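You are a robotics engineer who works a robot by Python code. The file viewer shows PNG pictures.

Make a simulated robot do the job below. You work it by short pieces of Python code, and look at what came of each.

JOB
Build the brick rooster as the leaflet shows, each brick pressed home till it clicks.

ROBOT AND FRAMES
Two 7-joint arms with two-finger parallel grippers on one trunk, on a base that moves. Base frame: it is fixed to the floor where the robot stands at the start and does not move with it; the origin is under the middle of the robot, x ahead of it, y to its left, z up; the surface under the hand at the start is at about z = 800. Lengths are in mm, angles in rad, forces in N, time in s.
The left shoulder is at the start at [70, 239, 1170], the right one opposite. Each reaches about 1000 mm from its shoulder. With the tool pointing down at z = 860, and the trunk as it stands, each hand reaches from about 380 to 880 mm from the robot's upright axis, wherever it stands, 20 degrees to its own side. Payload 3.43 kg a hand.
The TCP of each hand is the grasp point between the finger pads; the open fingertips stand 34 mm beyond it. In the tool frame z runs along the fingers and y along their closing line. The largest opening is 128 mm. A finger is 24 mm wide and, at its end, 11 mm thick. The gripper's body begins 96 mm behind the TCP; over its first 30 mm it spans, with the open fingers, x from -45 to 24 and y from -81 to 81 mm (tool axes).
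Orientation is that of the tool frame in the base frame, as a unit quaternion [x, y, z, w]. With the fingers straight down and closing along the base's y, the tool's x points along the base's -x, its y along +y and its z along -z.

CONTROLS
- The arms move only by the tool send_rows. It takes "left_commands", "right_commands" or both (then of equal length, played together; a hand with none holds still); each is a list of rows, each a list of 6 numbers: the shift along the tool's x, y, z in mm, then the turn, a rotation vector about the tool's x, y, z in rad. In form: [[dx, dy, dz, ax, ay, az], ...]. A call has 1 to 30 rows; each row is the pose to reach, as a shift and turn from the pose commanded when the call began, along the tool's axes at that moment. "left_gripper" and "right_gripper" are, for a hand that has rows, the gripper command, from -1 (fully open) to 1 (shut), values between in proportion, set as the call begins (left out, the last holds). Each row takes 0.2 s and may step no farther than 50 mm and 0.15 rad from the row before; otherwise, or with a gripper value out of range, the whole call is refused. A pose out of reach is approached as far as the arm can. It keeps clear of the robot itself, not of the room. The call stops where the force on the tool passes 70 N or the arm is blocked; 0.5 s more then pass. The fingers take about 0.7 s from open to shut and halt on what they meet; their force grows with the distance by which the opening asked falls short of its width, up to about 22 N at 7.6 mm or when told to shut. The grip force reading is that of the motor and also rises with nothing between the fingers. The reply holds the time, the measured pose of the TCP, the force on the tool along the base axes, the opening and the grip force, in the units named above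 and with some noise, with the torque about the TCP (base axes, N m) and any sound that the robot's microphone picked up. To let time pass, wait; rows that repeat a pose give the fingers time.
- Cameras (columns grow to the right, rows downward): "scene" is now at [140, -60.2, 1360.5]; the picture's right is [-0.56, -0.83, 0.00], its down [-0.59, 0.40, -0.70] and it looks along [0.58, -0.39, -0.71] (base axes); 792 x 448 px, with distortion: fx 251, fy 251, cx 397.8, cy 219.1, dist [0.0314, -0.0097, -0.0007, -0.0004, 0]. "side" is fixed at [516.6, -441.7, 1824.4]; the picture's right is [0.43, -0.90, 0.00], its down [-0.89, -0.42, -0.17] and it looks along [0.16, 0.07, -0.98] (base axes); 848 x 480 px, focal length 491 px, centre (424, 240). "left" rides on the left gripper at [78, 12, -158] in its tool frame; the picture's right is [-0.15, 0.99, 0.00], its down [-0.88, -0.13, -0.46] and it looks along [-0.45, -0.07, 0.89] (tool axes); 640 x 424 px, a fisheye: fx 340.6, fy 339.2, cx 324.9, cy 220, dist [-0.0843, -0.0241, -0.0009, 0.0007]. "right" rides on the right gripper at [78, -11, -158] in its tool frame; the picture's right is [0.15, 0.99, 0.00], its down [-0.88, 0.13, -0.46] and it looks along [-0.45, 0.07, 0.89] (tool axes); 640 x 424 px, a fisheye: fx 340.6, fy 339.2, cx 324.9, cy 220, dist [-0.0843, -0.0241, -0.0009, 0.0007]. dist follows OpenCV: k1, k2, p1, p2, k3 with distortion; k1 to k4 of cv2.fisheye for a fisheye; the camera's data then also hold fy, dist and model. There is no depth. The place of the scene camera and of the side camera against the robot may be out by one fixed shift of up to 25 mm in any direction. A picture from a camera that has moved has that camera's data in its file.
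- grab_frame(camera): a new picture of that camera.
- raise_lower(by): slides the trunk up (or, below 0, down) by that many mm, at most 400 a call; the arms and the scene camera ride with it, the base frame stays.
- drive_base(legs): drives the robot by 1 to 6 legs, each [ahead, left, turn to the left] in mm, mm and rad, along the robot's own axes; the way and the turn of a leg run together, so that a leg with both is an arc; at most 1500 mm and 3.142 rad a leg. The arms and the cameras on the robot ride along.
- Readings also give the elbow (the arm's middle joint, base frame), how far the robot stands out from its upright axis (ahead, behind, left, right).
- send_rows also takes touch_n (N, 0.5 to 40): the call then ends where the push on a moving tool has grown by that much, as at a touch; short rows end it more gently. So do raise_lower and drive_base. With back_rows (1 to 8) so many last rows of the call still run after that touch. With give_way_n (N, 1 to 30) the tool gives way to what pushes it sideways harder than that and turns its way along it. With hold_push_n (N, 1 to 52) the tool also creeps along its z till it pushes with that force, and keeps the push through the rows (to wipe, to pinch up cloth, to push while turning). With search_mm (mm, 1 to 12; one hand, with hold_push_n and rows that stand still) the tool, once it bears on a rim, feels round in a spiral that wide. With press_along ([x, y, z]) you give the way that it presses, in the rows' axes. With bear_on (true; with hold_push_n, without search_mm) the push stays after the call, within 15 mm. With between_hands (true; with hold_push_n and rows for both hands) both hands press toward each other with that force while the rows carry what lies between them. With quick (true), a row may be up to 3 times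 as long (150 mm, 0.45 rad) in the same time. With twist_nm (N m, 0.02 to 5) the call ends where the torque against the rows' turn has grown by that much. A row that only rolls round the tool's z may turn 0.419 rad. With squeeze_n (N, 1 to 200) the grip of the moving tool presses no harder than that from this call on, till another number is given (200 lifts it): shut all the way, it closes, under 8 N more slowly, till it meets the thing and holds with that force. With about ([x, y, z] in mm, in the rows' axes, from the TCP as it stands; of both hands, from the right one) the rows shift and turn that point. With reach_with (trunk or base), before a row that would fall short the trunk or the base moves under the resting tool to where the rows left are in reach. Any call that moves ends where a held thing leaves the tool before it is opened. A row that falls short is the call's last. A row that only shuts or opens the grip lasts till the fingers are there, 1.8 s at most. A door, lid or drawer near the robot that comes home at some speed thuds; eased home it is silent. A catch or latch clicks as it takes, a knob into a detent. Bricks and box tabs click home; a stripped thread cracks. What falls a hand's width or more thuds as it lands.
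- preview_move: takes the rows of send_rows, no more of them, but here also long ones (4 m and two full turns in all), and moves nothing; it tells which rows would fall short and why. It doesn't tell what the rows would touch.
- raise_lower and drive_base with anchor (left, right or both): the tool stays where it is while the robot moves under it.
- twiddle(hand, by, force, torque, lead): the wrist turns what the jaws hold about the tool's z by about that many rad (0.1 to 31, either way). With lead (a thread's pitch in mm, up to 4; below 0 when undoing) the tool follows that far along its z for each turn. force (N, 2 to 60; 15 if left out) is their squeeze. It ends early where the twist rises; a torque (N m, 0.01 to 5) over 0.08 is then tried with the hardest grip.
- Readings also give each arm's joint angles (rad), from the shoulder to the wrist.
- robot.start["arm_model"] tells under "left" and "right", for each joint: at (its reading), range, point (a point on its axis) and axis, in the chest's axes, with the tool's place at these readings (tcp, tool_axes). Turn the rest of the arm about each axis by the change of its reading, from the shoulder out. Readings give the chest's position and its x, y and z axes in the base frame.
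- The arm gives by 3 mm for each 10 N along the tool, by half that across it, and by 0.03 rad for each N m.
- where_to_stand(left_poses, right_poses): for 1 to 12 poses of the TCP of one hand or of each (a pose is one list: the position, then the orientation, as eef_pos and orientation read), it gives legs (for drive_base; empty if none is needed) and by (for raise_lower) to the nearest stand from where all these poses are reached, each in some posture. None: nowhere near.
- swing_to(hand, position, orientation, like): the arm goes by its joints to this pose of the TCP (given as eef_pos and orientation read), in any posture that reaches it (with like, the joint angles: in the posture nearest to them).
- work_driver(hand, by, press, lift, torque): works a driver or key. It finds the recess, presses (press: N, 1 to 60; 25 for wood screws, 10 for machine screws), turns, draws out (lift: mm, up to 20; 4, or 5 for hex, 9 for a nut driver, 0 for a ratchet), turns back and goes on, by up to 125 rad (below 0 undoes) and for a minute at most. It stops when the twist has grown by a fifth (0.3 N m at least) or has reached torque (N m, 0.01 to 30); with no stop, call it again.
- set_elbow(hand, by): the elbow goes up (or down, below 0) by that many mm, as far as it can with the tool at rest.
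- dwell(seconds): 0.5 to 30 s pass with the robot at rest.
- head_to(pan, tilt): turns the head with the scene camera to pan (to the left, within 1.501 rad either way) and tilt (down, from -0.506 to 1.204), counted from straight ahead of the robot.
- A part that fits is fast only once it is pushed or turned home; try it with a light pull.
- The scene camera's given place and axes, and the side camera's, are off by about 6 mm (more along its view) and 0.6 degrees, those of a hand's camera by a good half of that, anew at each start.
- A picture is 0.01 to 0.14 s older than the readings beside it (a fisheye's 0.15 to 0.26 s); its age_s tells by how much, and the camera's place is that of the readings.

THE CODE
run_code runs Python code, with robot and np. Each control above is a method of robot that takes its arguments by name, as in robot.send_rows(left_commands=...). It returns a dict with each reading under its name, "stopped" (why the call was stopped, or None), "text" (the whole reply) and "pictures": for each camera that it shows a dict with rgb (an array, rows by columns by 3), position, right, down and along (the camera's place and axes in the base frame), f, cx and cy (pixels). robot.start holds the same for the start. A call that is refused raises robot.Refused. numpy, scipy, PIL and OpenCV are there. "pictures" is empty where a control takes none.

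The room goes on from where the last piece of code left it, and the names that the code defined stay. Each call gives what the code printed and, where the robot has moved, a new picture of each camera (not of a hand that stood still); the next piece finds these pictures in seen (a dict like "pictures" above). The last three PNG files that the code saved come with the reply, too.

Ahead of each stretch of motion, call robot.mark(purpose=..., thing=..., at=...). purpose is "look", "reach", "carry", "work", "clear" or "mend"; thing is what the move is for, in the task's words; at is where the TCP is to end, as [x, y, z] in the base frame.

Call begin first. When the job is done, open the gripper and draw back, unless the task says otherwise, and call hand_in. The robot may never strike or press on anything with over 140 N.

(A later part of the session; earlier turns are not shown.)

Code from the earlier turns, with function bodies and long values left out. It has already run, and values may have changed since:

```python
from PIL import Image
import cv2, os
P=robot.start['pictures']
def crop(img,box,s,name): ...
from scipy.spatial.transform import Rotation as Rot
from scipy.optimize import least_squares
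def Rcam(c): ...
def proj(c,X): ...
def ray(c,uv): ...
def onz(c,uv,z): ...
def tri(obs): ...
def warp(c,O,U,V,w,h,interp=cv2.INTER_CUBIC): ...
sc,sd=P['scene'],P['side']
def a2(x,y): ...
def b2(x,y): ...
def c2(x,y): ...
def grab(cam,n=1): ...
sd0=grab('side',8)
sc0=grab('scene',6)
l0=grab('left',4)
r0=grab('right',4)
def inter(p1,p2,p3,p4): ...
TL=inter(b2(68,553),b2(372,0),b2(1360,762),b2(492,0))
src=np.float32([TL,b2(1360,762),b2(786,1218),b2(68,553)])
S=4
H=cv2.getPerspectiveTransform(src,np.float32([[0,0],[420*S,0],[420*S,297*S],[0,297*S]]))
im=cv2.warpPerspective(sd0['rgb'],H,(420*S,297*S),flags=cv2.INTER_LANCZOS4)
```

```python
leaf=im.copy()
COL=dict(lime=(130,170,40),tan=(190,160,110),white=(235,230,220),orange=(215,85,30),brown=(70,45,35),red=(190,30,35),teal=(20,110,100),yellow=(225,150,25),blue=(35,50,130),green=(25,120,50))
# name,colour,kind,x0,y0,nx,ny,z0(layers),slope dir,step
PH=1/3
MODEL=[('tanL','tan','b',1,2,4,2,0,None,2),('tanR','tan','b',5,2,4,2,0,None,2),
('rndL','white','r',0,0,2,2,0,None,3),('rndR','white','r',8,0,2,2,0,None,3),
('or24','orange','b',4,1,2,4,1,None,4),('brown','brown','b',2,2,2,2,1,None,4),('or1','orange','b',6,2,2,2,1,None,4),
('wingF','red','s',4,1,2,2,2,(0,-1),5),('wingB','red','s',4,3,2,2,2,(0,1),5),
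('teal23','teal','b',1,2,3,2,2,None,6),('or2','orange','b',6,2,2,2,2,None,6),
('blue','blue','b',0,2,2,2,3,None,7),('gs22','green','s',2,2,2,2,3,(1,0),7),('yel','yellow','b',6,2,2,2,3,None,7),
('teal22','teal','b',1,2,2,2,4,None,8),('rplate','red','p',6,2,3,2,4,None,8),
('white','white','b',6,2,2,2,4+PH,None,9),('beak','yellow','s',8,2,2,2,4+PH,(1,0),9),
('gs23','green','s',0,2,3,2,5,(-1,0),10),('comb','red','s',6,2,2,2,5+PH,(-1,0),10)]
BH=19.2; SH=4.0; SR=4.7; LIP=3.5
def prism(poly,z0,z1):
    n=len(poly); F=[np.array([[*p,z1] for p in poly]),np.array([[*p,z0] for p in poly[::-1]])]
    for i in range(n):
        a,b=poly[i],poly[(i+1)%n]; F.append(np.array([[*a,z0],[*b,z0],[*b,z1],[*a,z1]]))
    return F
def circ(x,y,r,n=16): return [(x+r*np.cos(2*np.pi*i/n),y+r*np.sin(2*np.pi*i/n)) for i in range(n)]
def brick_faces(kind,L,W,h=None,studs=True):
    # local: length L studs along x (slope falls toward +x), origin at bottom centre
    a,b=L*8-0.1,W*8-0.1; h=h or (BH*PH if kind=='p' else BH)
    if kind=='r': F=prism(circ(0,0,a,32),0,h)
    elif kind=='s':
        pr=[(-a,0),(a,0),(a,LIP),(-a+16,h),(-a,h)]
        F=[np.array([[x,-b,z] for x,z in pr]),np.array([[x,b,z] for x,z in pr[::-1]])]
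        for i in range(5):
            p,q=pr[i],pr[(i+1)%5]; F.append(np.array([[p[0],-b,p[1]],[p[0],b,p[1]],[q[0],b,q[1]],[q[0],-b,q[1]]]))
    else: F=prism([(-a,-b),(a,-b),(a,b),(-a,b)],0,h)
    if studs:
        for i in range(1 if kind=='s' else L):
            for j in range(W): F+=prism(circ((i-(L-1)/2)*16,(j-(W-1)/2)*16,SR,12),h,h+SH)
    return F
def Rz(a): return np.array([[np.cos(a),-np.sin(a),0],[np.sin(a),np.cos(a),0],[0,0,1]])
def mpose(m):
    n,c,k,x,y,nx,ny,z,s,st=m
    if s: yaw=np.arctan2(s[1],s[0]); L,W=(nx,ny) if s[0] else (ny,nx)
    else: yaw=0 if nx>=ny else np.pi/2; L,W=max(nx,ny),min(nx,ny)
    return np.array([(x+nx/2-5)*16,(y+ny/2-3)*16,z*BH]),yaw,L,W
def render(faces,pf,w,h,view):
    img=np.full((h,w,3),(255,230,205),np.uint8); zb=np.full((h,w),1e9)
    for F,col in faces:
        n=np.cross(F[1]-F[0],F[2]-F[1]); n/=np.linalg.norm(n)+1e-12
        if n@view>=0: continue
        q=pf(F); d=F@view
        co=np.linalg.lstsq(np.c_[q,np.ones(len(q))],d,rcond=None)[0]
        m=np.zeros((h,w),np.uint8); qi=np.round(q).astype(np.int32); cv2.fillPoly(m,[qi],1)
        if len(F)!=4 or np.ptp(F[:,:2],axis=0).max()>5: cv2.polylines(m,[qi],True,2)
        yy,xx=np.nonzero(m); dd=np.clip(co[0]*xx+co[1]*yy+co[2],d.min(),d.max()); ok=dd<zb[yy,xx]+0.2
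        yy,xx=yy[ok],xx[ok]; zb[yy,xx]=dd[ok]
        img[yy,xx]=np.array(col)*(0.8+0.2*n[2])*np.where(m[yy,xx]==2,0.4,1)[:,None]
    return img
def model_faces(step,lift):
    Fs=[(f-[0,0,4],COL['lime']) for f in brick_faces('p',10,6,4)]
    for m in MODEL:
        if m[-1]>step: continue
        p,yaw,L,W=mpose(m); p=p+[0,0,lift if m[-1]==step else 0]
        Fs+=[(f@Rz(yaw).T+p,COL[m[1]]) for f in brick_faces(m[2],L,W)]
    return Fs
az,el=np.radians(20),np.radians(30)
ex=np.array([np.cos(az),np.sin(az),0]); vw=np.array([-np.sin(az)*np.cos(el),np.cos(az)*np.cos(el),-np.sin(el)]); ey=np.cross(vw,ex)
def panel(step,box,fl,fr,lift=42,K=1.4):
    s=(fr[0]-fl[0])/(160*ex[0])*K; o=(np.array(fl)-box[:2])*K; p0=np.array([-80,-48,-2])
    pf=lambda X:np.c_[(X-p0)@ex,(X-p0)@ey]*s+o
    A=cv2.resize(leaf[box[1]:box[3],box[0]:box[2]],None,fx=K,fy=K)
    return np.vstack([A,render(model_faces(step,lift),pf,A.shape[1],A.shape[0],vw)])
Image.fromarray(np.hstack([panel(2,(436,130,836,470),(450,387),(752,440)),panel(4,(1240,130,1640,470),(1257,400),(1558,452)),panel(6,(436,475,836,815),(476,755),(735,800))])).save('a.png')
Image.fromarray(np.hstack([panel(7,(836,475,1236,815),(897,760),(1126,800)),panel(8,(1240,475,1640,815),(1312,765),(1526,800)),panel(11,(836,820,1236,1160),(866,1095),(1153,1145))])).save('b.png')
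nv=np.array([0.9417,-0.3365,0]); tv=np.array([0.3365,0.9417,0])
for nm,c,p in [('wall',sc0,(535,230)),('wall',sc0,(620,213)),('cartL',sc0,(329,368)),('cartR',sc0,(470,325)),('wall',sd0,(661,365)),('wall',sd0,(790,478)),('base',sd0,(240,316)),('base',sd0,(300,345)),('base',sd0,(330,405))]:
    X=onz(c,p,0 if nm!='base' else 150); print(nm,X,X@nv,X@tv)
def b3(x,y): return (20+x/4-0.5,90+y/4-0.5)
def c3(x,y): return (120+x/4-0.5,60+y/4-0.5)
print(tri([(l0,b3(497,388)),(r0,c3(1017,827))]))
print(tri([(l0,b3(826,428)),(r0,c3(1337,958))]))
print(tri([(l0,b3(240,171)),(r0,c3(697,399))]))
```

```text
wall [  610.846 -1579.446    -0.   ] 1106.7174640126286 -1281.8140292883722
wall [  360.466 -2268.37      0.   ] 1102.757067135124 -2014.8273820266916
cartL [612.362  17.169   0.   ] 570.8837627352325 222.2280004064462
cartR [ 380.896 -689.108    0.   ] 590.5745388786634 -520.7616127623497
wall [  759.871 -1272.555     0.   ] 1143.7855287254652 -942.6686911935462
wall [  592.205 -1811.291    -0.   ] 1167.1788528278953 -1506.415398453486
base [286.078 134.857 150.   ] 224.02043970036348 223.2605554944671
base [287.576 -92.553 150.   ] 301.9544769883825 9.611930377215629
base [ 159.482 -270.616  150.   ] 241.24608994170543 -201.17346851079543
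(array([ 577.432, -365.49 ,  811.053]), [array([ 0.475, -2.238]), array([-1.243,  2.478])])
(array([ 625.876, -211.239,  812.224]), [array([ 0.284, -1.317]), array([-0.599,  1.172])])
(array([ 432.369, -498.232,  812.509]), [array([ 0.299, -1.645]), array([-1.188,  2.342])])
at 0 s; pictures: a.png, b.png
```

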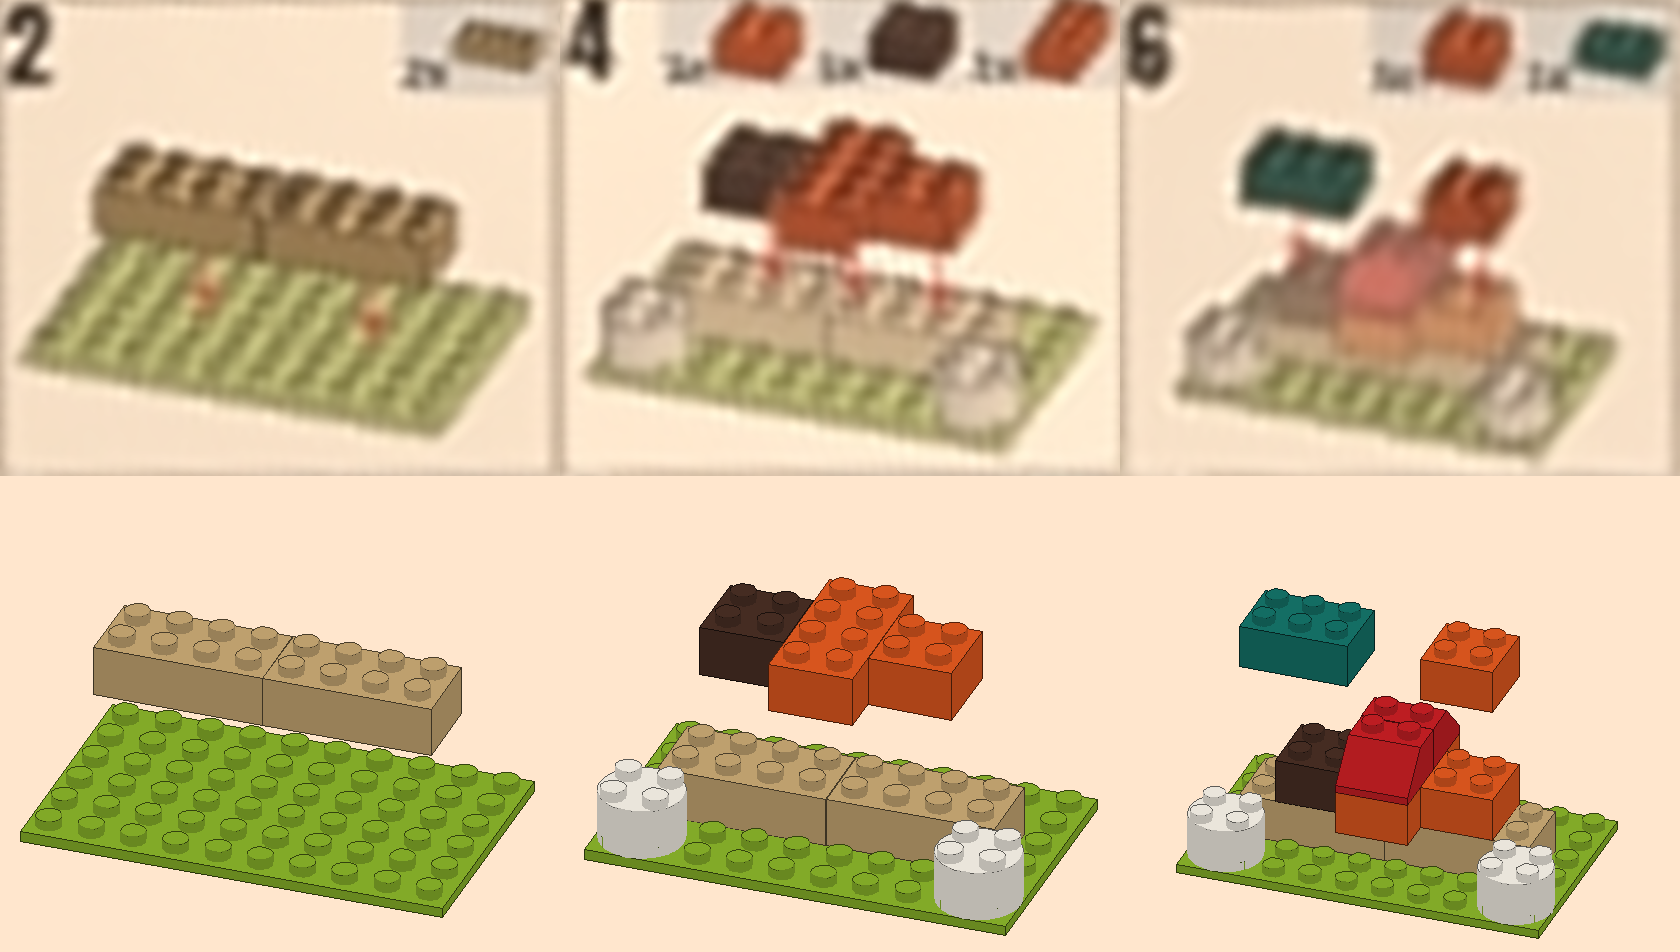

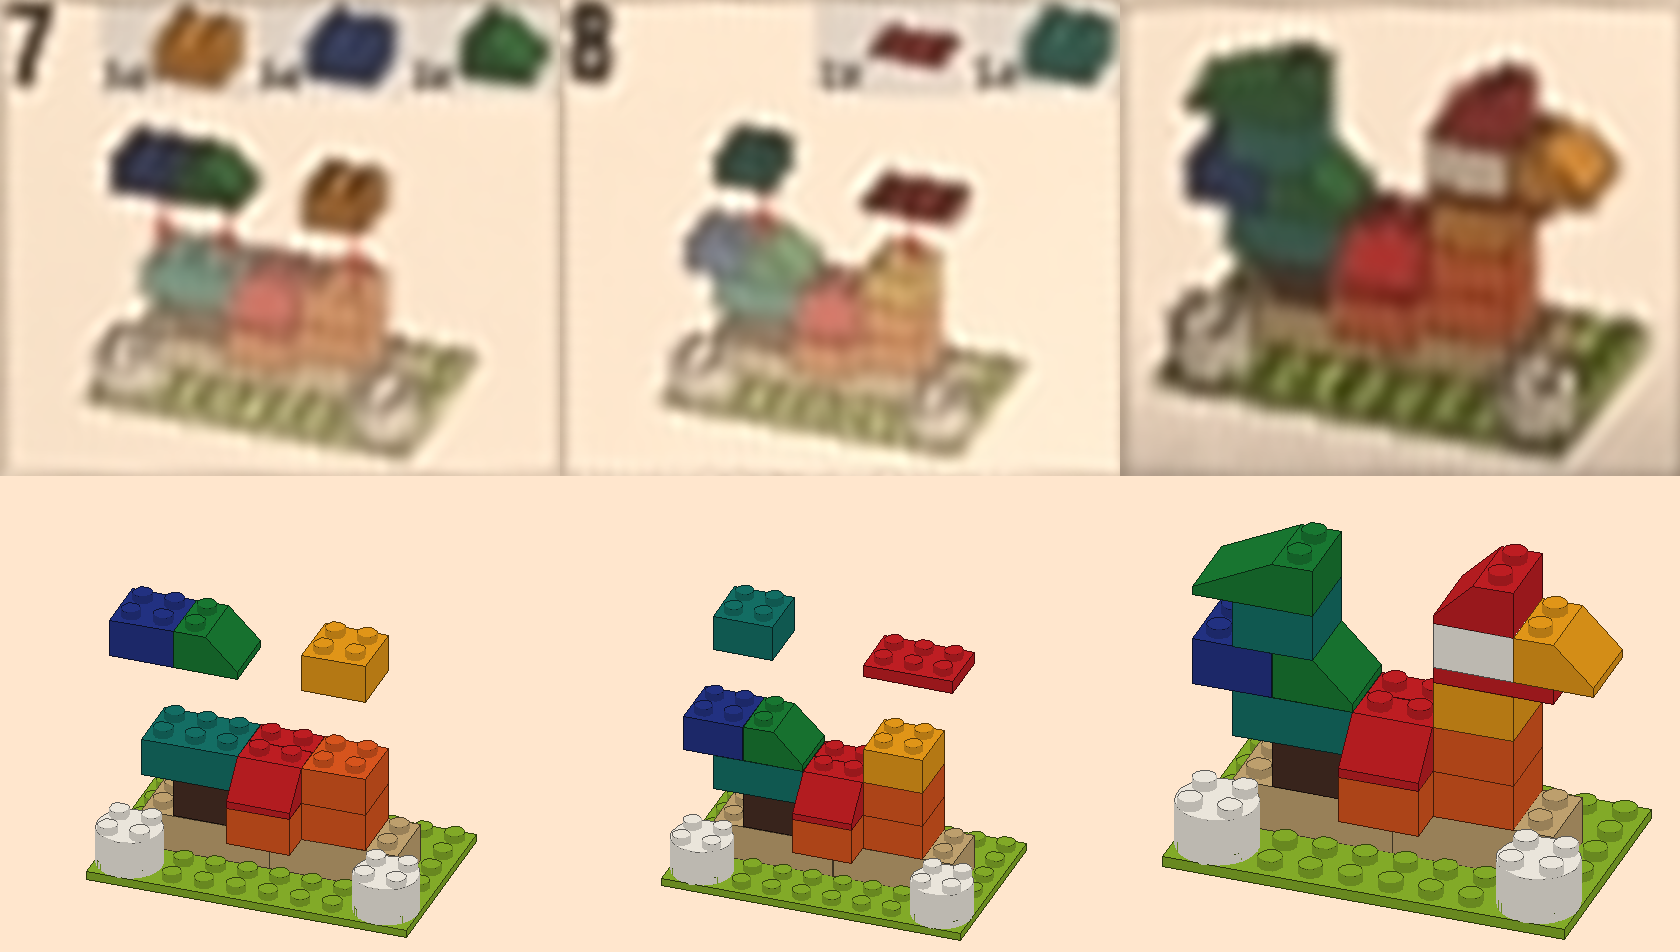

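```python
from scipy import ndimage as ndi
from scipy.optimize import minimize
def body_edges(kind,L,W,h=None,step=1.5,studs=False):
    """sample points, tangents, two face normals"""
    h=h or (BH*PH if kind=='p' else BH)
    F=brick_faces(kind,L,W,h,False); E={}
    for f in F:
        n=np.cross(f[1]-f[0],f[2]-f[1]); n/=np.linalg.norm(n)
        for i in range(len(f)):
            a,b=f[i],f[(i+1)%len(f)]; k=tuple(sorted([tuple(np.round(a,3)),tuple(np.round(b,3))])); E.setdefault(k,[]).append(n)
    out=[]
    for (a,b),ns in E.items():
        a,b=np.array(a),np.array(b); l=np.linalg.norm(b-a); m=max(1,int(l/step))
        smooth=ns[0]@ns[1]>0.95
        for s in (np.arange(m)+0.5)/m:
            if l>6 and min(s,1-s)*l<1.0: continue
            out.append(np.r_[a+s*(b-a),(b-a)/l,ns[0],ns[1],1 if smooth else 0])
    if studs:
        for i in range(1 if kind=='s' else L):
            for j in range(W):
                for t in np.arange(16)*np.pi/8:
                    r=np.array([np.cos(t),np.sin(t),0])
                    out.append(np.r_[np.array([(i-(L-1)/2)*16,(j-(W-1)/2)*16,h+SH])+SR*r,-r[1],r[0],0,0,0,1,r,2])
    return np.array(out)
def vis_edges(c,E,R,p):
    X=E[:,:3]@R.T+p; v=c['position']-X; v/=np.linalg.norm(v,axis=1)[:,None]
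    f1=np.sum(E[:,6:9]@R.T*v,1)>0; f2=np.sum(E[:,9:12]@R.T*v,1)>0
    sil=f1!=f2
    return np.where(E[:,12]==1,sil,f1|f2),sil&(E[:,12]!=2)
def gradim(c,sig=0.7):
    key='G%.1f'%sig
    if key not in c:
        I=np.sqrt(c.get('rgbf',c['rgb']).astype(np.float32)+8)*16
        Y=I.mean(2,keepdims=True); I=np.concatenate([Y*1.0,(I-Y)*1.5],2)
        c[key]=np.concatenate([ndi.gaussian_filter(I,(sig,sig,0),order=(0,1,0)),ndi.gaussian_filter(I,(sig,sig,0),order=(1,0,0))],2)
    return c[key]
def samp(G,uv):
    sh=uv.shape[:-1]; uv=uv.reshape(-1,2)
    x=np.clip(uv[:,0],0,G.shape[1]-1.001);y=np.clip(uv[:,1],0,G.shape[0]-1.001);i=y.astype(int);j=x.astype(int);a=(x-j)[:,None];b=(y-i)[:,None]
    return ((G[i,j]*(1-a)+G[i,j+1]*a)*(1-b)+(G[i+1,j]*(1-a)+G[i+1,j+1]*a)*b).reshape(sh+(-1,))
def escore(c,E,R,p,sig=0.7,mask=None):
    v,sil=vis_edges(c,E,R,p); e=E[v]; X=e[:,:3]@R.T+p
    uv=proj(c,X); t=proj(c,X+e[:,3:6]@R.T*0.5)-uv; l=np.linalg.norm(t,axis=1)+1e-9; n=np.c_[-t[:,1],t[:,0]]/l[:,None]
    g=samp(gradim(c,sig),uv); g=np.linalg.norm(g[:,:4]*n[:,:1]+g[:,4:]*n[:,1:],axis=1)
    w=l*np.where(sil[v],1,0.7)
    if mask is not None: w=w*mask(X,uv)
    return np.sum(w*g**0.8)/(np.sum(w)+1e-9)
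def fit_table(c,E,x,y,yaw,z,sigs=(1.5,0.7),mask=None,d=(2,2,0.08)):
    q=np.array([x,y,yaw],float)
    for s in sigs:
        r=minimize(lambda q:-escore(c,E,Rz(q[2]),np.array([q[0],q[1],z]),s,mask),q,method='Nelder-Mead',options=dict(initial_simplex=np.vstack([q,q+np.diag(d)]),xatol=2e-3,fatol=1e-3)); q=r.x
    return q,-r.fun
def overlay(c,items,box=None,s=4,pad=25):
    pts=[]
    for E,R,p in items:
        v,_=vis_edges(c,E,R,p); pts.append(proj(c,E[v,:3]@R.T+p))
    al=np.vstack(pts)
    if box is None: box=(int(al[:,0].min()-pad),int(al[:,1].min()-pad),int(al[:,0].max()+pad),int(al[:,1].max()+pad))
    im=Image.fromarray(c['rgb']).crop(box); im=np.array(im.resize((im.width*s,im.height*s),Image.BICUBIC))
    for k,q in enumerate(pts):
        for u in q: cv2.circle(im,tuple(np.round((u-box[:2]+0.5)*s-0.5).astype(int).tolist()),1,[(0,255,255),(255,0,255)][k%2],-1)
    return im
ZT=807.
# name: kind,L,W,pixel in c.png, direction in picture (dx,dy) of local +x
LOOSE=dict(rplate=('p',3,2,(392,171),(62,-27)),blue=('b',2,2,(201,357),(38,-30)),redA=('s',2,2,(385,366),(40,-10)),white=('b',2,2,(308,442),(47,-15)),
beak=('s',2,2,(211,536),(48,10)),orA=('b',2,2,(294,630),(47,-10)),rndA=('r',2,2,(486,396),(1,0)),rndB=('r',2,2,(686,310),(1,0)),tanA=('b',4,2,(625,450),(52,-85)),
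tanB=('b',4,2,(936,566),(72,60)),redB=('s',2,2,(725,591),(42,-20)),orB=('b',2,2,(642,654),(50,-3)),teal22=('b',2,2,(696,740),(50,-3)),gs22=('s',2,2,(794,666),(-25,-40)),
or24=('b',4,2,(996,730),(85,-45)),brown=('b',2,2,(1068,781),(45,-25)),gs23=('s',3,2,(606,926),(-70,8)),redC=('s',2,2,(760,932),(17,45)),yel=('b',2,2,(911,916),(45,-25)),teal23=('b',3,2,(804,1082),(42,-60)),
plate=('p',10,6,(452,545),(165,153)))
EDG={n:body_edges(v[0],v[1],v[2],4 if n=='plate' else None) for n,v in LOOSE.items()}
SP={}
for n,(k,L,W,px,dr) in LOOSE.items():
    z=ZT+(4 if k=='p' else 15)
    a=onz(sd0,c2(*px),z); b=onz(sd0,c2(px[0]+dr[0],px[1]+dr[1]),z)
    SP[n],s=fit_table(sd0,EDG[n],a[0],a[1],np.arctan2(*(b-a)[1::-1]),ZT)
    print(n,SP[n],round(s,1))
Image.fromarray(overlay(sd0,[(EDG[n],Rz(q[2]),np.r_[q[:2],ZT]) for n,q in SP.items()],s=4,pad=10)).save('a.png')
```

```text
rplate [ 898.687 -130.144   -0.648] 10.8
blue [712.293 -72.747  -0.396] 8.3
redA [ 762.729 -193.611   -0.827] 13.3
white [ 688.4   -169.903   -0.73 ] 12.8
beak [ 599.531 -137.758   -1.308] 16.0
orA [ 564.635 -221.936   -0.85 ] 15.1
rndA [ 772.558 -268.624   -1.213] 11.7
rndB [ 889.932 -370.481   -1.159] 10.6
tanA [ 778.459 -373.701   -0.134] 10.3
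tanB [ 795.242 -603.805   -1.909] 9.5
redB [ 717.119 -479.807   -0.656] 15.0
orB [ 651.917 -445.176   -1.047] 16.8
teal22 [ 614.866 -502.41    -1.033] 12.4
gs22 [ 689.11  -542.392    0.963] 10.6
or24 [ 707.014 -684.047   -0.653] 16.1
brown [ 696.979 -741.912   -0.721] 9.5
gs23 [ 476.093 -500.3      2.162] 11.5
redC [ 516.248 -593.525   -2.327] 14.6
yel [ 568.656 -679.964   -0.685] 15.5
teal23 [ 442.1   -658.594   -0.215] 11.0
plate [ 667.779 -291.004   -1.88 ] 13.0
at 0 s; pictures: a.png
```

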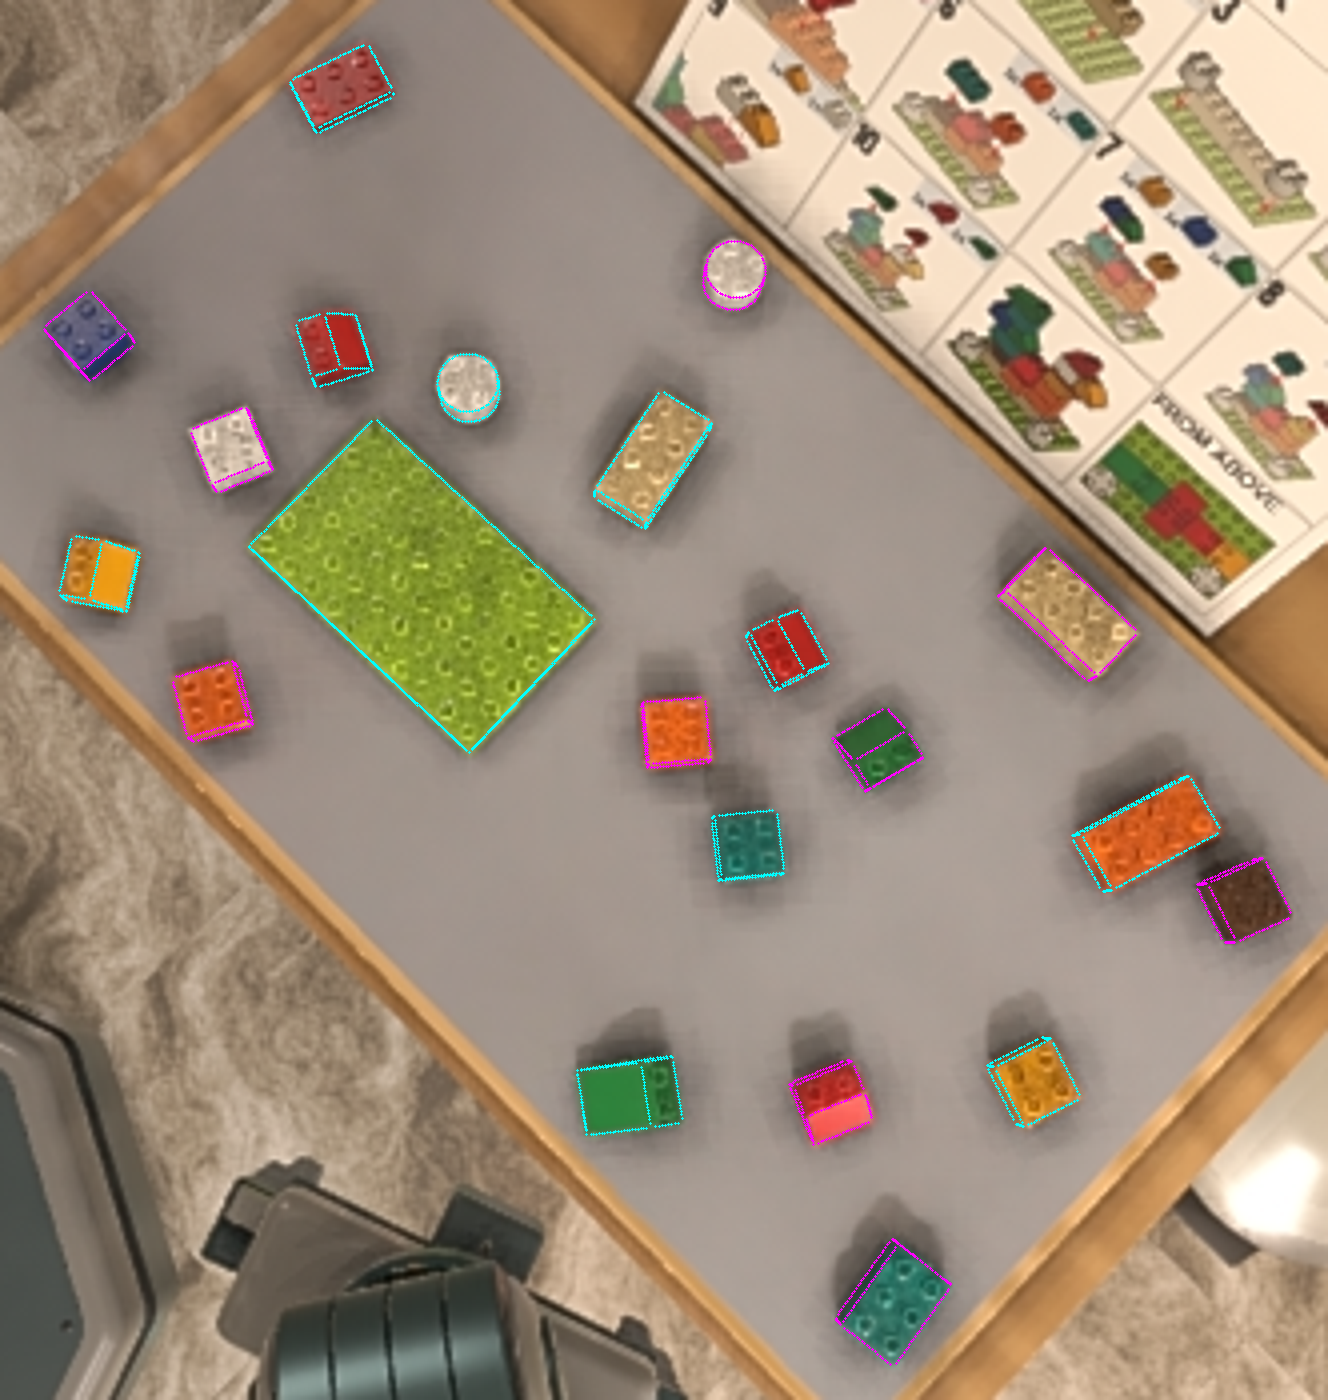

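```python
C0=SP['plate'][:2].copy()
def lay(q,n):
    p=SP[n]; xy=C0+q[:2]+(1+q[3])*(Rz(q[2])[:2,:2]@(p[:2]-C0)); return Rz(p[2]+q[2]),np.r_[xy,q[4]]
def fitlay(c,names,q0):
    q=np.array(q0,float)
    for s in (2.5,1.5,0.7):
        r=minimize(lambda q:-sum(escore(c,EDG[n],*lay(q,n),s) for n in names),q,method='Nelder-Mead',options=dict(initial_simplex=np.vstack([q,q+np.diag([3,3,0.01,0.01,4])]),xatol=1e-2,fatol=1e-2,maxfev=500)); q=r.x
    return q,-r.fun/len(names)
nl=['rplate','blue','redA','white','beak','orA','redB','orB','teal22','gs22','gs23','redC','yel','or24','plate']
ql,s=fitlay(l0,nl,[-21,-12,0,0,807]); print(ql,s)
qr,s=fitlay(r0,['teal23','gs23','teal22','plate'],[-21,-12,0,0,807]); print(qr,s)
Image.fromarray(overlay(l0,[(EDG[n],*lay(ql,n)) for n in nl],s=4,pad=10)).save('a.png')
AM=robot.start['arm_model']
def fk(q,hand='left'):
    m=AM[hand]; R=np.eye(3); t=np.zeros(3); J=[]; pts=[]
    for i in range(7):
        a=np.array(m['axis'][i]); a/=np.linalg.norm(a); p=np.array(m['point'][i])
        J.append((R@a,R@p+t)); Ri=Rot.from_rotvec(a*(q[i]-m['at'][i])).as_matrix()
        t=R@(p-Ri@p)+t; R=R@Ri
    return R@np.array(m['tcp'])+t,R@np.array(m['tool_axes']).T,J
def Rtool(psi):
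    # tool pointing down, tool x along heading psi
    x=np.array([np.cos(psi),np.sin(psi),0]); z=np.array([0,0,-1.]); return np.c_[x,np.cross(z,x),z]
rg=np.array(AM['left']['range'])
def ik(p,R,q0,elb=None):
    def f(q):
        P_,R_,J=fk(q); return np.r_[P_-p,300*Rot.from_matrix(R_@R.T).as_rotvec(),0.5*(q-q0)]
    r=least_squares(f,np.clip(q0,rg[:,0]+.03,rg[:,1]-.03),bounds=(rg[:,0]+0.02,rg[:,1]-0.02)); return r.x,np.linalg.norm(r.fun[:6])
q0=np.array(robot.start['left_joint angles'])
HD=-0.335; nv=np.array([np.cos(HD),np.sin(HD),0]); tv=np.array([-np.sin(HD),np.cos(HD),0])
stand=165*nv-320*tv; print('stand',stand)
for n in SP:
    R,p=lay(ql,n); pr=Rz(-HD)@(p-stand)+[0,0,40]-[4,0,1169]
    q,e=ik(pr,Rtool(np.pi),q0)
    print(n,'n,t',np.round([p@nv,p@tv]),'rob',np.round(pr),'yaw',round(np.degrees(SP[n][2]+ql[2]-HD)),'dsh',round(np.hypot(pr[0]-66,pr[1]-240)),q.round(2),round(e,1))
```

```text
[-10.591 -22.833   0.004   0.023 795.563] 11.586363481816006
[-16.391  -7.53    0.003   0.004 796.986] 8.533921799843743
stand [  50.622 -356.458    0.   ]
rplate n,t [892. 153.] rob [ 723.  473. -333.] yaw -18 dsh 697 [ 1.38  0.77 -1.48  1.01 -1.66  1.47 -2.91] 0.0
blue n,t [693. 145.] rob [ 524.  465. -333.] yaw -3 dsh 510 [ 1.32  1.23 -1.52  1.85 -1.7   1.42 -2.51] 0.0
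redA n,t [782.  46.] rob [ 613.  366. -333.] yaw -28 dsh 562 [ 1.34  0.93 -1.49  1.66 -1.72  1.48 -2.41] 0.0
white n,t [703.  43.] rob [ 534.  363. -333.] yaw -22 dsh 484 [ 1.31  1.06 -1.5   1.94 -1.74  1.47 -2.26] 0.0
beak n,t [606.  44.] rob [ 437.  364. -333.] yaw -56 dsh 391 [ 1.29  1.22 -1.55  2.23 -1.79  1.45 -2.11] 0.0
orA n,t [601. -49.] rob [ 432.  271. -333.] yaw -29 dsh 367 [ 1.26  1.01 -1.52  2.31 -1.83  1.53 -1.84] 0.0
rndA n,t [817. -23.] rob [ 648.  297. -333.] yaw -50 dsh 585 [ 1.35  0.76 -1.49  1.56 -1.73  1.5  -2.34] 0.0
rndB n,t [965. -81.] rob [ 796.  239. -333.] yaw -47 dsh 730 [ 1.42  0.33 -1.52  0.75 -1.67  1.47 -2.71] 0.0
tanA n,t [ 859. -122.] rob [ 690.  198. -333.] yaw 12 dsh 625 [ 1.38  0.53 -1.51  1.39 -1.73  1.51 -2.28] 0.0
tanB n,t [ 953. -339.] rob [ 784.  -19. -333.] yaw -90 dsh 763 [ 1.43 -0.27 -1.55  0.18 -1.65  1.45 -2.7 ] 1.6
redB n,t [ 836. -246.] rob [ 667.   74. -333.] yaw -18 dsh 623 [ 1.38  0.34 -1.53  1.4  -1.74  1.52 -2.08] 0.0
orB n,t [ 761. -234.] rob [ 592.   86. -333.] yaw -41 dsh 548 [ 1.35  0.44 -1.53  1.7  -1.77  1.55 -1.88] 0.0
teal22 n,t [ 745. -302.] rob [ 576.   18. -333.] yaw -40 dsh 556 [ 1.36  0.31 -1.54  1.67 -1.77  1.56 -1.78] 0.0
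gs22 n,t [ 830. -316.] rob [ 661.    4. -333.] yaw 75 dsh 640 [ 1.39  0.2  -1.55  1.32 -1.74  1.52 -2.02] 0.0
or24 n,t [ 895. -446.] rob [ 726. -126. -333.] yaw -18 dsh 755 [ 1.42 -0.32 -1.58  0.42 -1.67  1.46 -2.39] 0.0
brown n,t [ 905. -505.] rob [ 736. -185. -333.] yaw -22 dsh 794 [ 1.42 -0.38 -1.57  0.4  -1.68  1.41 -2.36] 29.7
gs23 n,t [ 610. -347.] rob [ 441.  -27. -333.] yaw 143 dsh 461 [ 1.3   0.23 -1.56  2.01 -1.83  1.64 -1.37] 0.0
redC n,t [ 681. -424.] rob [ 512. -104. -333.] yaw -114 dsh 563 [ 1.35  0.06 -1.57  1.65 -1.78  1.57 -1.55] 0.0
yel n,t [ 760. -489.] rob [ 591. -169. -333.] yaw -20 dsh 666 [ 1.39 -0.14 -1.59  1.18 -1.73  1.51 -1.81] 0.0
teal23 n,t [ 631. -512.] rob [ 462. -192. -333.] yaw 7 dsh 586 [ 1.36 -0.15 -1.61  1.55 -1.78  1.56 -1.44] 0.0
plate n,t [724. -80.] rob [ 555.  240. -333.] yaw -88 dsh 489 [ 1.32  0.8  -1.5   1.92 -1.77  1.53 -2.03] 0.0
at 0 s; pictures: a.png
```

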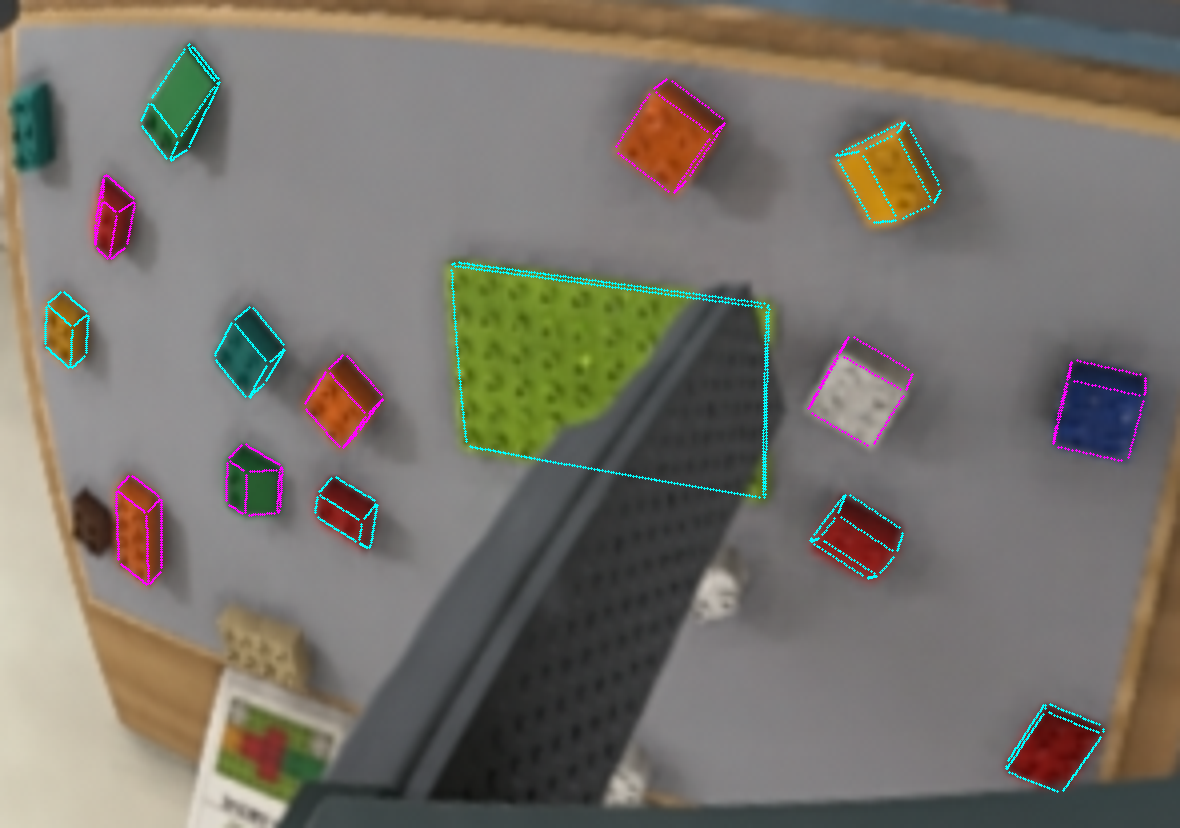

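```python
stand=185*nv-400*tv
th=HD-0.001; d=(stand-np.array([-2.4,0.4,0]))[:2]
V=np.array([[np.sin(th)/th,-(1-np.cos(th))/th],[(1-np.cos(th))/th,np.sin(th)/th]])
leg=np.linalg.solve(V,d); print(stand,leg)
robot.mark(purpose='reach',thing='tan 2x4 brick',at=[float(v) for v in stand+Rz(HD)@np.array([522,-32,1150])])
r=robot.drive_base(legs=[[float(leg[0]),float(leg[1]),float(th)]])
print(r['text'])
r=robot.head_to(pan=0.35,tilt=0.85)
print(r['text'])
```

```text
[  43.208 -438.586    0.   ] [ 118.928 -427.186]
clock: 3.5
left_eef_pos: [525.3, -641.1, 1150.8]
left_orientation: [0.168, 0.986, 0.001, 0.0]
left_ft_force: [-0.1, 0.2, -0.6]
left_wrist_torque: [-0.02, 0.0, 0.0]
left_grip_width: 128.1
left_gripper_force: 0.0
left_joint angles: [1.777, 0.175, -1.232, 1.669, -1.319, 1.916, -1.571]
left_elbow: [596.7, -330.2, 1268.0]
right_eef_pos: [250.2, -1003.4, 1059.3]
right_orientation: [0.168, 0.986, 0.001, -0.001]
right_ft_force: [0.4, 0.0, 0.4]
right_wrist_torque: [0.0, 0.02, -0.01]
right_grip_width: 128.1
right_gripper_force: 0.1
right_joint angles: [0.079, 1.92, 0.061, 2.236, -1.21, 1.464, -2.499]
right_elbow: [-81.8, -1073.5, 1318.6]
trunk travel left (down, up): [-650.0, 290.0]
robot x, y, heading: [47.6, -440.2, -0.342]
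stands out: [585.0, 299.0, 351.0, 729.0]
chest position: [47.3, -440.7, 1170.5]
chest axes: [[0.9433, -0.332, -0.0032], [0.332, 0.9433, 0.0016], [0.0025, -0.0025, 1.0]]
head pan, tilt: [-0.592, 0.785]
clock: 5.1
left_eef_pos: [525.3, -641.6, 1150.7]
left_orientation: [0.168, 0.986, 0.001, 0.0]
left_ft_force: [-0.9, 0.8, 0.4]
left_wrist_torque: [0.04, -0.01, -0.02]
left_grip_width: 128.1
left_gripper_force: 0.2
left_joint angles: [1.777, 0.175, -1.232, 1.667, -1.319, 1.916, -1.571]
left_elbow: [596.7, -330.2, 1268.0]
right_eef_pos: [250.2, -1003.9, 1059.0]
right_orientation: [0.168, 0.986, 0.002, -0.001]
right_ft_force: [-0.4, 0.5, 0.6]
right_wrist_torque: [0.03, 0.0, -0.01]
right_grip_width: 128.1
right_gripper_force: 0.1
right_joint angles: [0.079, 1.92, 0.059, 2.236, -1.21, 1.464, -2.499]
right_elbow: [-81.8, -1073.5, 1318.6]
trunk travel left (down, up): [-650.0, 290.0]
robot x, y, heading: [47.7, -440.1, -0.342]
stands out: [585.0, 299.0, 350.0, 730.0]
chest position: [47.3, -441.0, 1170.5]
chest axes: [[0.9433, -0.332, -0.0032], [0.332, 0.9433, 0.0019], [0.0024, -0.0029, 1.0]]
head pan, tilt: [0.351, 0.848]
at 5 s; pictures: scene, right, left, side
```

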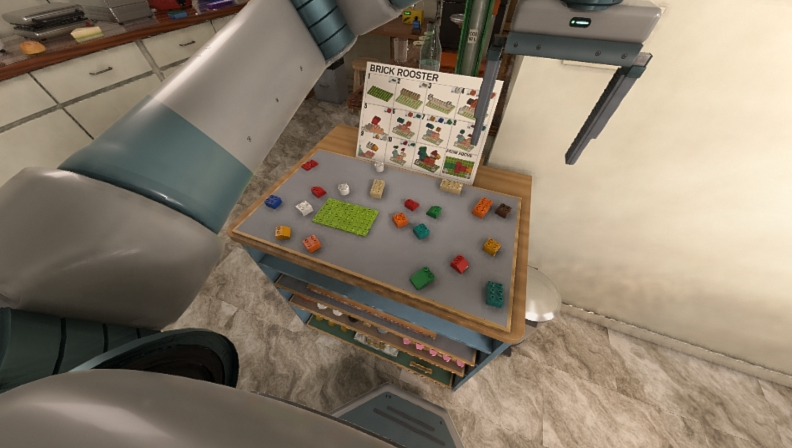

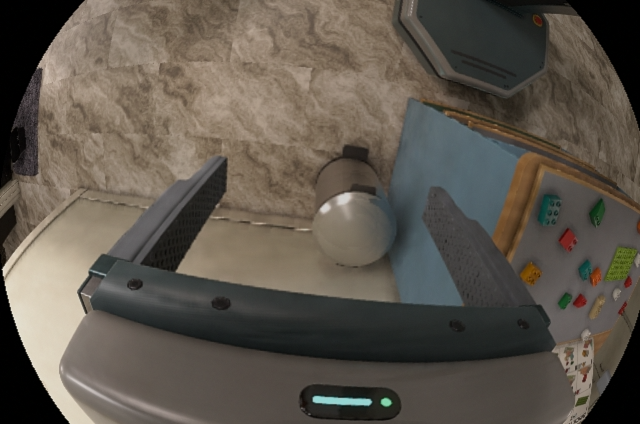

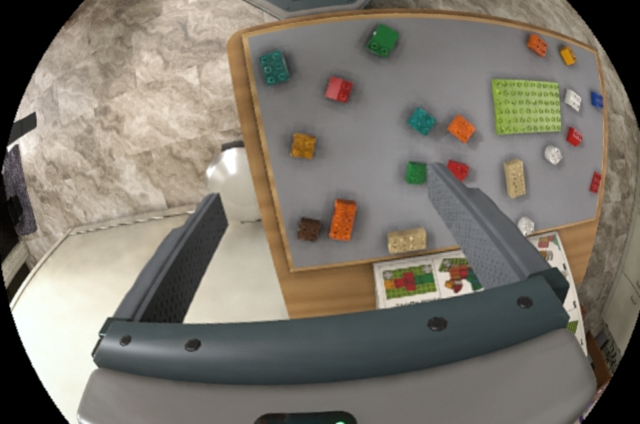

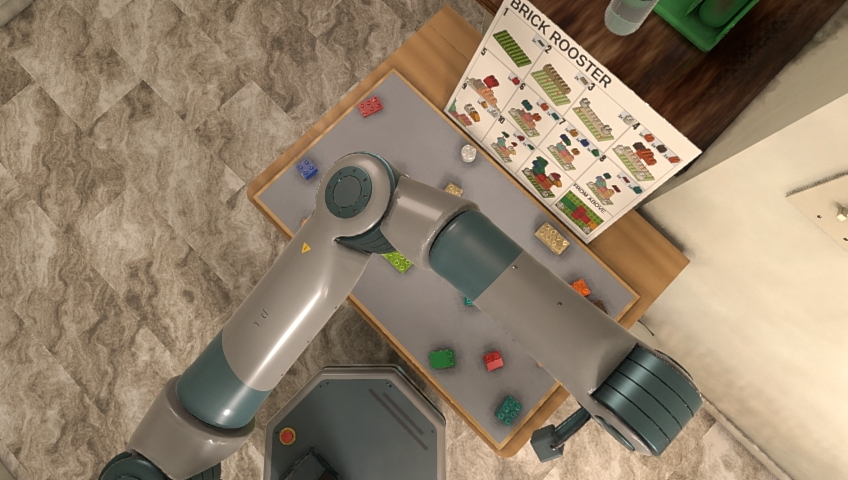

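```python
def grab(cam,n=1):
    acc=0; ps=[];Rs=[]
    for i in range(n):
        r=robot.grab_frame(camera=cam); c=dict(r['pictures'][cam])
        acc=acc+c['rgb'].astype(np.float32); ps.append(c['position']); Rs.append([c['right'],c['down'],c['along']])
    c['rgbf']=acc/n; c['rgb']=np.clip(acc/n+0.5,0,255).astype(np.uint8)
    c['position']=np.mean(ps,0); c['right'],c['down'],c['along']=np.mean(Rs,0); c['pstd']=np.std(ps,0); return c
l1=grab('left',4); print(l1['position'],l1['pstd'],Rcam(l1)); print(robot.grab_frame(camera='left').keys())
def corr(c,cal):
    for s in (0.7,1.5,2.5):
        if 'rgb' in c: gradim(c,s)
    d=dict(c); R=Rcam(c); d['position']=c['position']+cal[:3]@R
    R2=Rot.from_rotvec(cal[3:6]).as_matrix()@R; d['right'],d['down'],d['along']=R2; return d
nl1=['white','beak','orA','redA','rndA','tanA','tanB','orB','teal22','gs23','redC','yel','or24','brown','teal23','plate']
ql1,s=fitlay(l1,nl1,[-21,-12,0,0,807]); print(ql1,s)
OBS=[] # (cam kind, cam, name, uv, weight)
def addobs(kind,c,q,names,w):
    its=[]
    for n in names:
        R,p=lay(q,n); f,s=fit_table(c,EDG[n],p[0],p[1],SP[n][2]+q[2],p[2],sigs=(0.7,),d=(1,1,0.03))
        h=2 if n=='plate' else 3 if n=='rplate' else 10
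        OBS.append((kind,c,n,proj(c,np.r_[f[:2],p[2]+h]),h,w)); its.append((EDG[n],Rz(f[2]),np.r_[f[:2],p[2]]))
    return its
addobs('L',l0,ql,nl,1); its=addobs('L',l1,ql1,nl1,1)
for n in SP:
    h=2 if n=='plate' else 3 if n=='rplate' else 10
    OBS.append(('S',sd0,n,proj(sd0,np.r_[SP[n][:2],ZT+h]),h,1.5))
Image.fromarray(overlay(l1,its,s=4,pad=10)).save('a.png')
NAMES=list(SP)
def BA():
    def f(x):
        cl,cs,z,XY=x[:6],x[6:12],x[12],x[13:].reshape(-1,2); cache={}; o=[]
        for k,c,n,uv,h,w in OBS:
            if id(c) not in cache: cache[id(c)]=corr(c,cl if k=='L' else cs)
            o.append((proj(cache[id(c)],np.r_[XY[NAMES.index(n)],z+h])-uv)*w/0.4)
        return np.r_[np.concatenate(o),cl[:3]/2.5,cl[3:]/0.005,cs[:3]/15,cs[3:]/0.01]
    x0=np.r_[np.zeros(12),807,np.concatenate([SP[n][:2]+[-21,-12] for n in NAMES])]
    r=least_squares(f,x0,loss='soft_l1',x_scale='jac'); cov=np.linalg.inv(r.jac.T@r.jac)
    print('rms',np.sqrt(np.mean(r.fun**2)),'cal',r.x[:6],'side',r.x[6:12],'z',r.x[12]); print('sd',np.sqrt(np.diag(cov))[:15]); return r.x
xb=BA()
```

```text
[ 456.4 -604.5 1309.4] [0. 0. 0.] [[ 0.467  0.885  0.002]
 [ 0.787 -0.416  0.455]
 [ 0.404 -0.211 -0.89 ]]
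dict_keys(['stopped', 'text', 'taken', 'pictures'])
[-15.977 -11.203   0.003   0.001 806.117] 9.886822934472843
rms 0.5416119063035515 cal [ 0.325  0.232  0.016 -0.    -0.    -0.001] side [ 0.437 20.676  1.203 -0.001 -0.004  0.002] z 810.6765466841781
sd [2.413 2.478 2.472 0.003 0.001 0.001 5.68  6.201 2.697 0.006 0.005 0.002 2.605 3.792 3.098]
at 5 s; pictures: a.png
```

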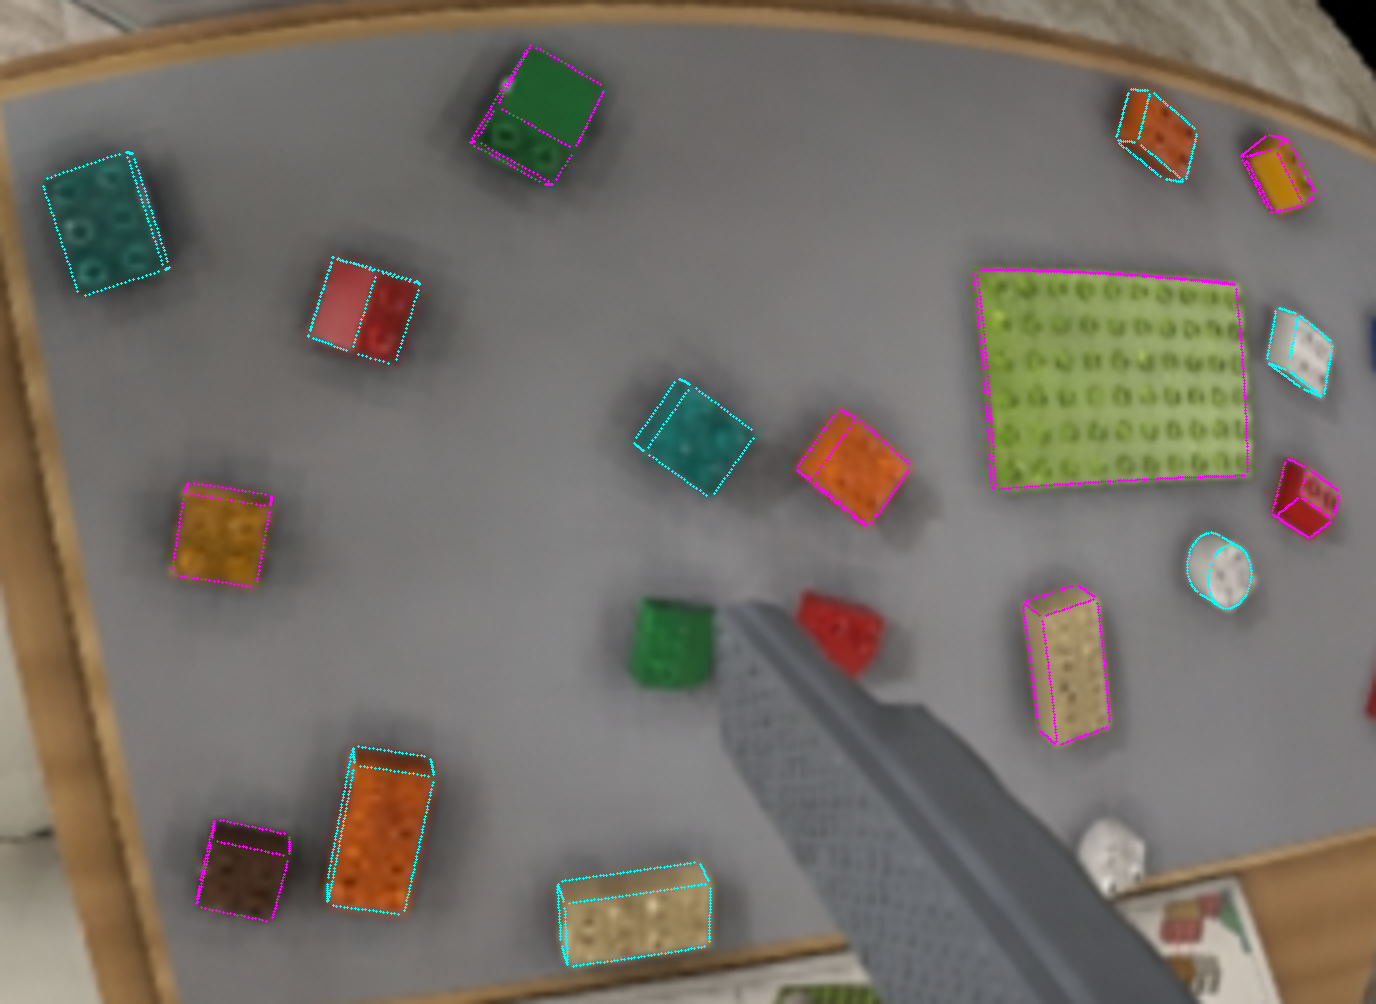

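```python
ZT=float(xb[12]); CAL=xb[:6].copy()
POS={n:np.r_[xb[13:].reshape(-1,2)[i],SP[n][2]+0.003] for i,n in enumerate(NAMES)}
ST={'r':r}
def pose(r=None):
    r=r or ST['r']; return np.array(r['left_eef_pos'],float),Rot.from_quat(r['left_orientation']).as_matrix()
def psi_of(R): return np.arctan2(R[1,0],R[0,0])
def wrap(a): return (a+np.pi)%(2*np.pi)-np.pi
def tpsi(R):
    # heading of tool x in the cart's frame, degrees, 115..475
    return (np.degrees(psi_of(R)-HD)-115)%360+115
def Rt(deg): return Rtool(np.radians(deg)+HD)
def gcmd(w): return float(np.clip(1-w/64.,-1,1))
def show(r):
    p,R=pose(r); print('t',r['clock'],'p',p,'psi %.2f'%tpsi(R),'tilt',R[:2,2].round(4),'F',r['left_ft_force'],'T',r['left_wrist_torque'],'w',r['left_grip_width'],'gf',r['left_gripper_force'],'stop',r['stopped'])
    ex={k:v for k,v in r.items() if k not in robot.start and k!='text'}
    if ex: print('  ',ex)
def send(rows,**kw):
    r=robot.send_rows(left_commands=[[float(v) for v in x] for x in rows],**kw); ST['r']=r; show(r); return r
def bez(pts,s):
    pts=[np.array(p,float)[None] for p in pts]
    while len(pts)>1: pts=[a*(1-s[:,None])+b*s[:,None] for a,b in zip(pts[:-1],pts[1:])]
    return pts[0]
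def path_rows(pT,deg,up=0,down=0,vmax=46,wmax=0.14,turn=(0,1),RT=None):
    """smooth path to TCP position pT, tool heading deg; leaves upward by 'up', arrives downward by 'down'"""
    p0,R0=pose(); pT=np.array(pT,float); d0=tpsi(R0); s=np.linspace(0,1,800)
    ctrl=[p0]+([p0+[0,0,up]]*2 if up else [])+([pT+[0,0,down]]*2 if down else [])+[pT]
    X=bez(ctrl,s); u=np.clip((s-turn[0])/(turn[1]-turn[0]),0,1); u=0.5*u+0.5*u*u*(3-2*u)
    A=np.radians(d0+(deg-d0)*u)
    e0=Rot.from_matrix(R0@Rt(d0).T).as_rotvec(); e1=np.zeros(3) if RT is None else Rot.from_matrix(RT@Rt(deg).T).as_rotvec()
    c=np.r_[0,np.cumsum(np.maximum(np.linalg.norm(np.diff(X,axis=0),axis=1)/vmax,np.abs(np.diff(A))/wmax))]+s*1e-6
    for N in range(max(2,int(c[-1])),31):
        w=np.minimum(1,np.minimum((np.arange(N)+1)*0.4,(N-np.arange(N))*0.3))
        if w.sum()>=c[-1]: break
    ss=np.interp(np.cumsum(w)/w.sum()*c[-1],c,s); rows=[]
    for k in ss:
        x=np.array([np.interp(k,s,X[:,i]) for i in range(3)]); R=Rot.from_rotvec(e0*(1-k)+e1*k).as_matrix()@Rtool(np.interp(k,s,A)+HD)
        rows.append(np.r_[R0.T@(x-p0),Rot.from_matrix(R0.T@R).as_rotvec()])
    return rows
def mark(p,thing,at): robot.mark(purpose=p,thing=thing,at=[round(float(v),1) for v in at])
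def near_psi(yaw,want,per=180):
    d=np.degrees(yaw-HD); return want+(d-want+per/2)%per-per/2
n='tanA'; ps=near_psi(POS[n][2],190); pT=np.r_[POS[n][:2],ZT+34+55]
rows=path_rows(pT,ps,down=40); print(len(rows),ps,pT)
print(robot.preview_move(left_commands=[list(map(float,x)) for x in rows])['text'])
mark('reach','tan 2x4 brick',np.r_[POS[n][:2],ZT+42])
r=send(rows,left_gripper=gcmd(56)); print(r['text'])
```

```text
12 191.69923235648992 [ 760.546 -386.104  899.677]
every row is in reach
t 8.1 p [ 760.6 -385.2  899.4] psi 191.63 tilt [-0.    -0.002] F [0.0, -0.8, 0.6] T [0.0, -0.03, 0.01] w 55.8 gf 0.0 stop None
   {"left joints allow a turn about the tool's z of": [0.873, -5.061]}
clock: 8.1
left_eef_pos: [760.6, -385.2, 899.4]
left_orientation: [0.066, 0.998, -0.001, 0.0]
left_ft_force: [0.0, -0.8, 0.6]
left_wrist_torque: [0.0, -0.03, 0.01]
left_grip_width: 55.8
left_gripper_force: 0.0
left_joint angles: [1.503, 0.763, -1.552, 1.587, -1.621, 1.541, -2.112]
left_elbow: [592.2, -85.6, 1151.4]
right_eef_pos: [250.3, -1003.4, 1059.2]
right_orientation: [0.168, 0.986, 0.001, -0.001]
right_ft_force: [1.2, 0.4, 0.4]
right_wrist_torque: [-0.03, -0.01, 0.02]
right_grip_width: 128.1
right_gripper_force: 0.1
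right_joint angles: [0.082, 1.916, 0.056, 2.236, -1.213, 1.466, -2.501]
right_elbow: [-83.2, -1071.8, 1317.9]
left joints allow a turn about the tool's z of: [0.873, -5.061]
trunk travel left (down, up): [-650.0, 290.0]
robot x, y, heading: [47.6, -440.1, -0.342]
stands out: [713.0, 299.0, 586.0, 729.0]
chest position: [49.0, -439.3, 1170.3]
chest axes: [[0.9433, -0.3319, -0.0031], [0.3319, 0.9433, 0.0007], [0.0027, -0.0017, 1.0]]
head pan, tilt: [0.351, 0.848]
at 8 s; pictures: scene, left, side
```

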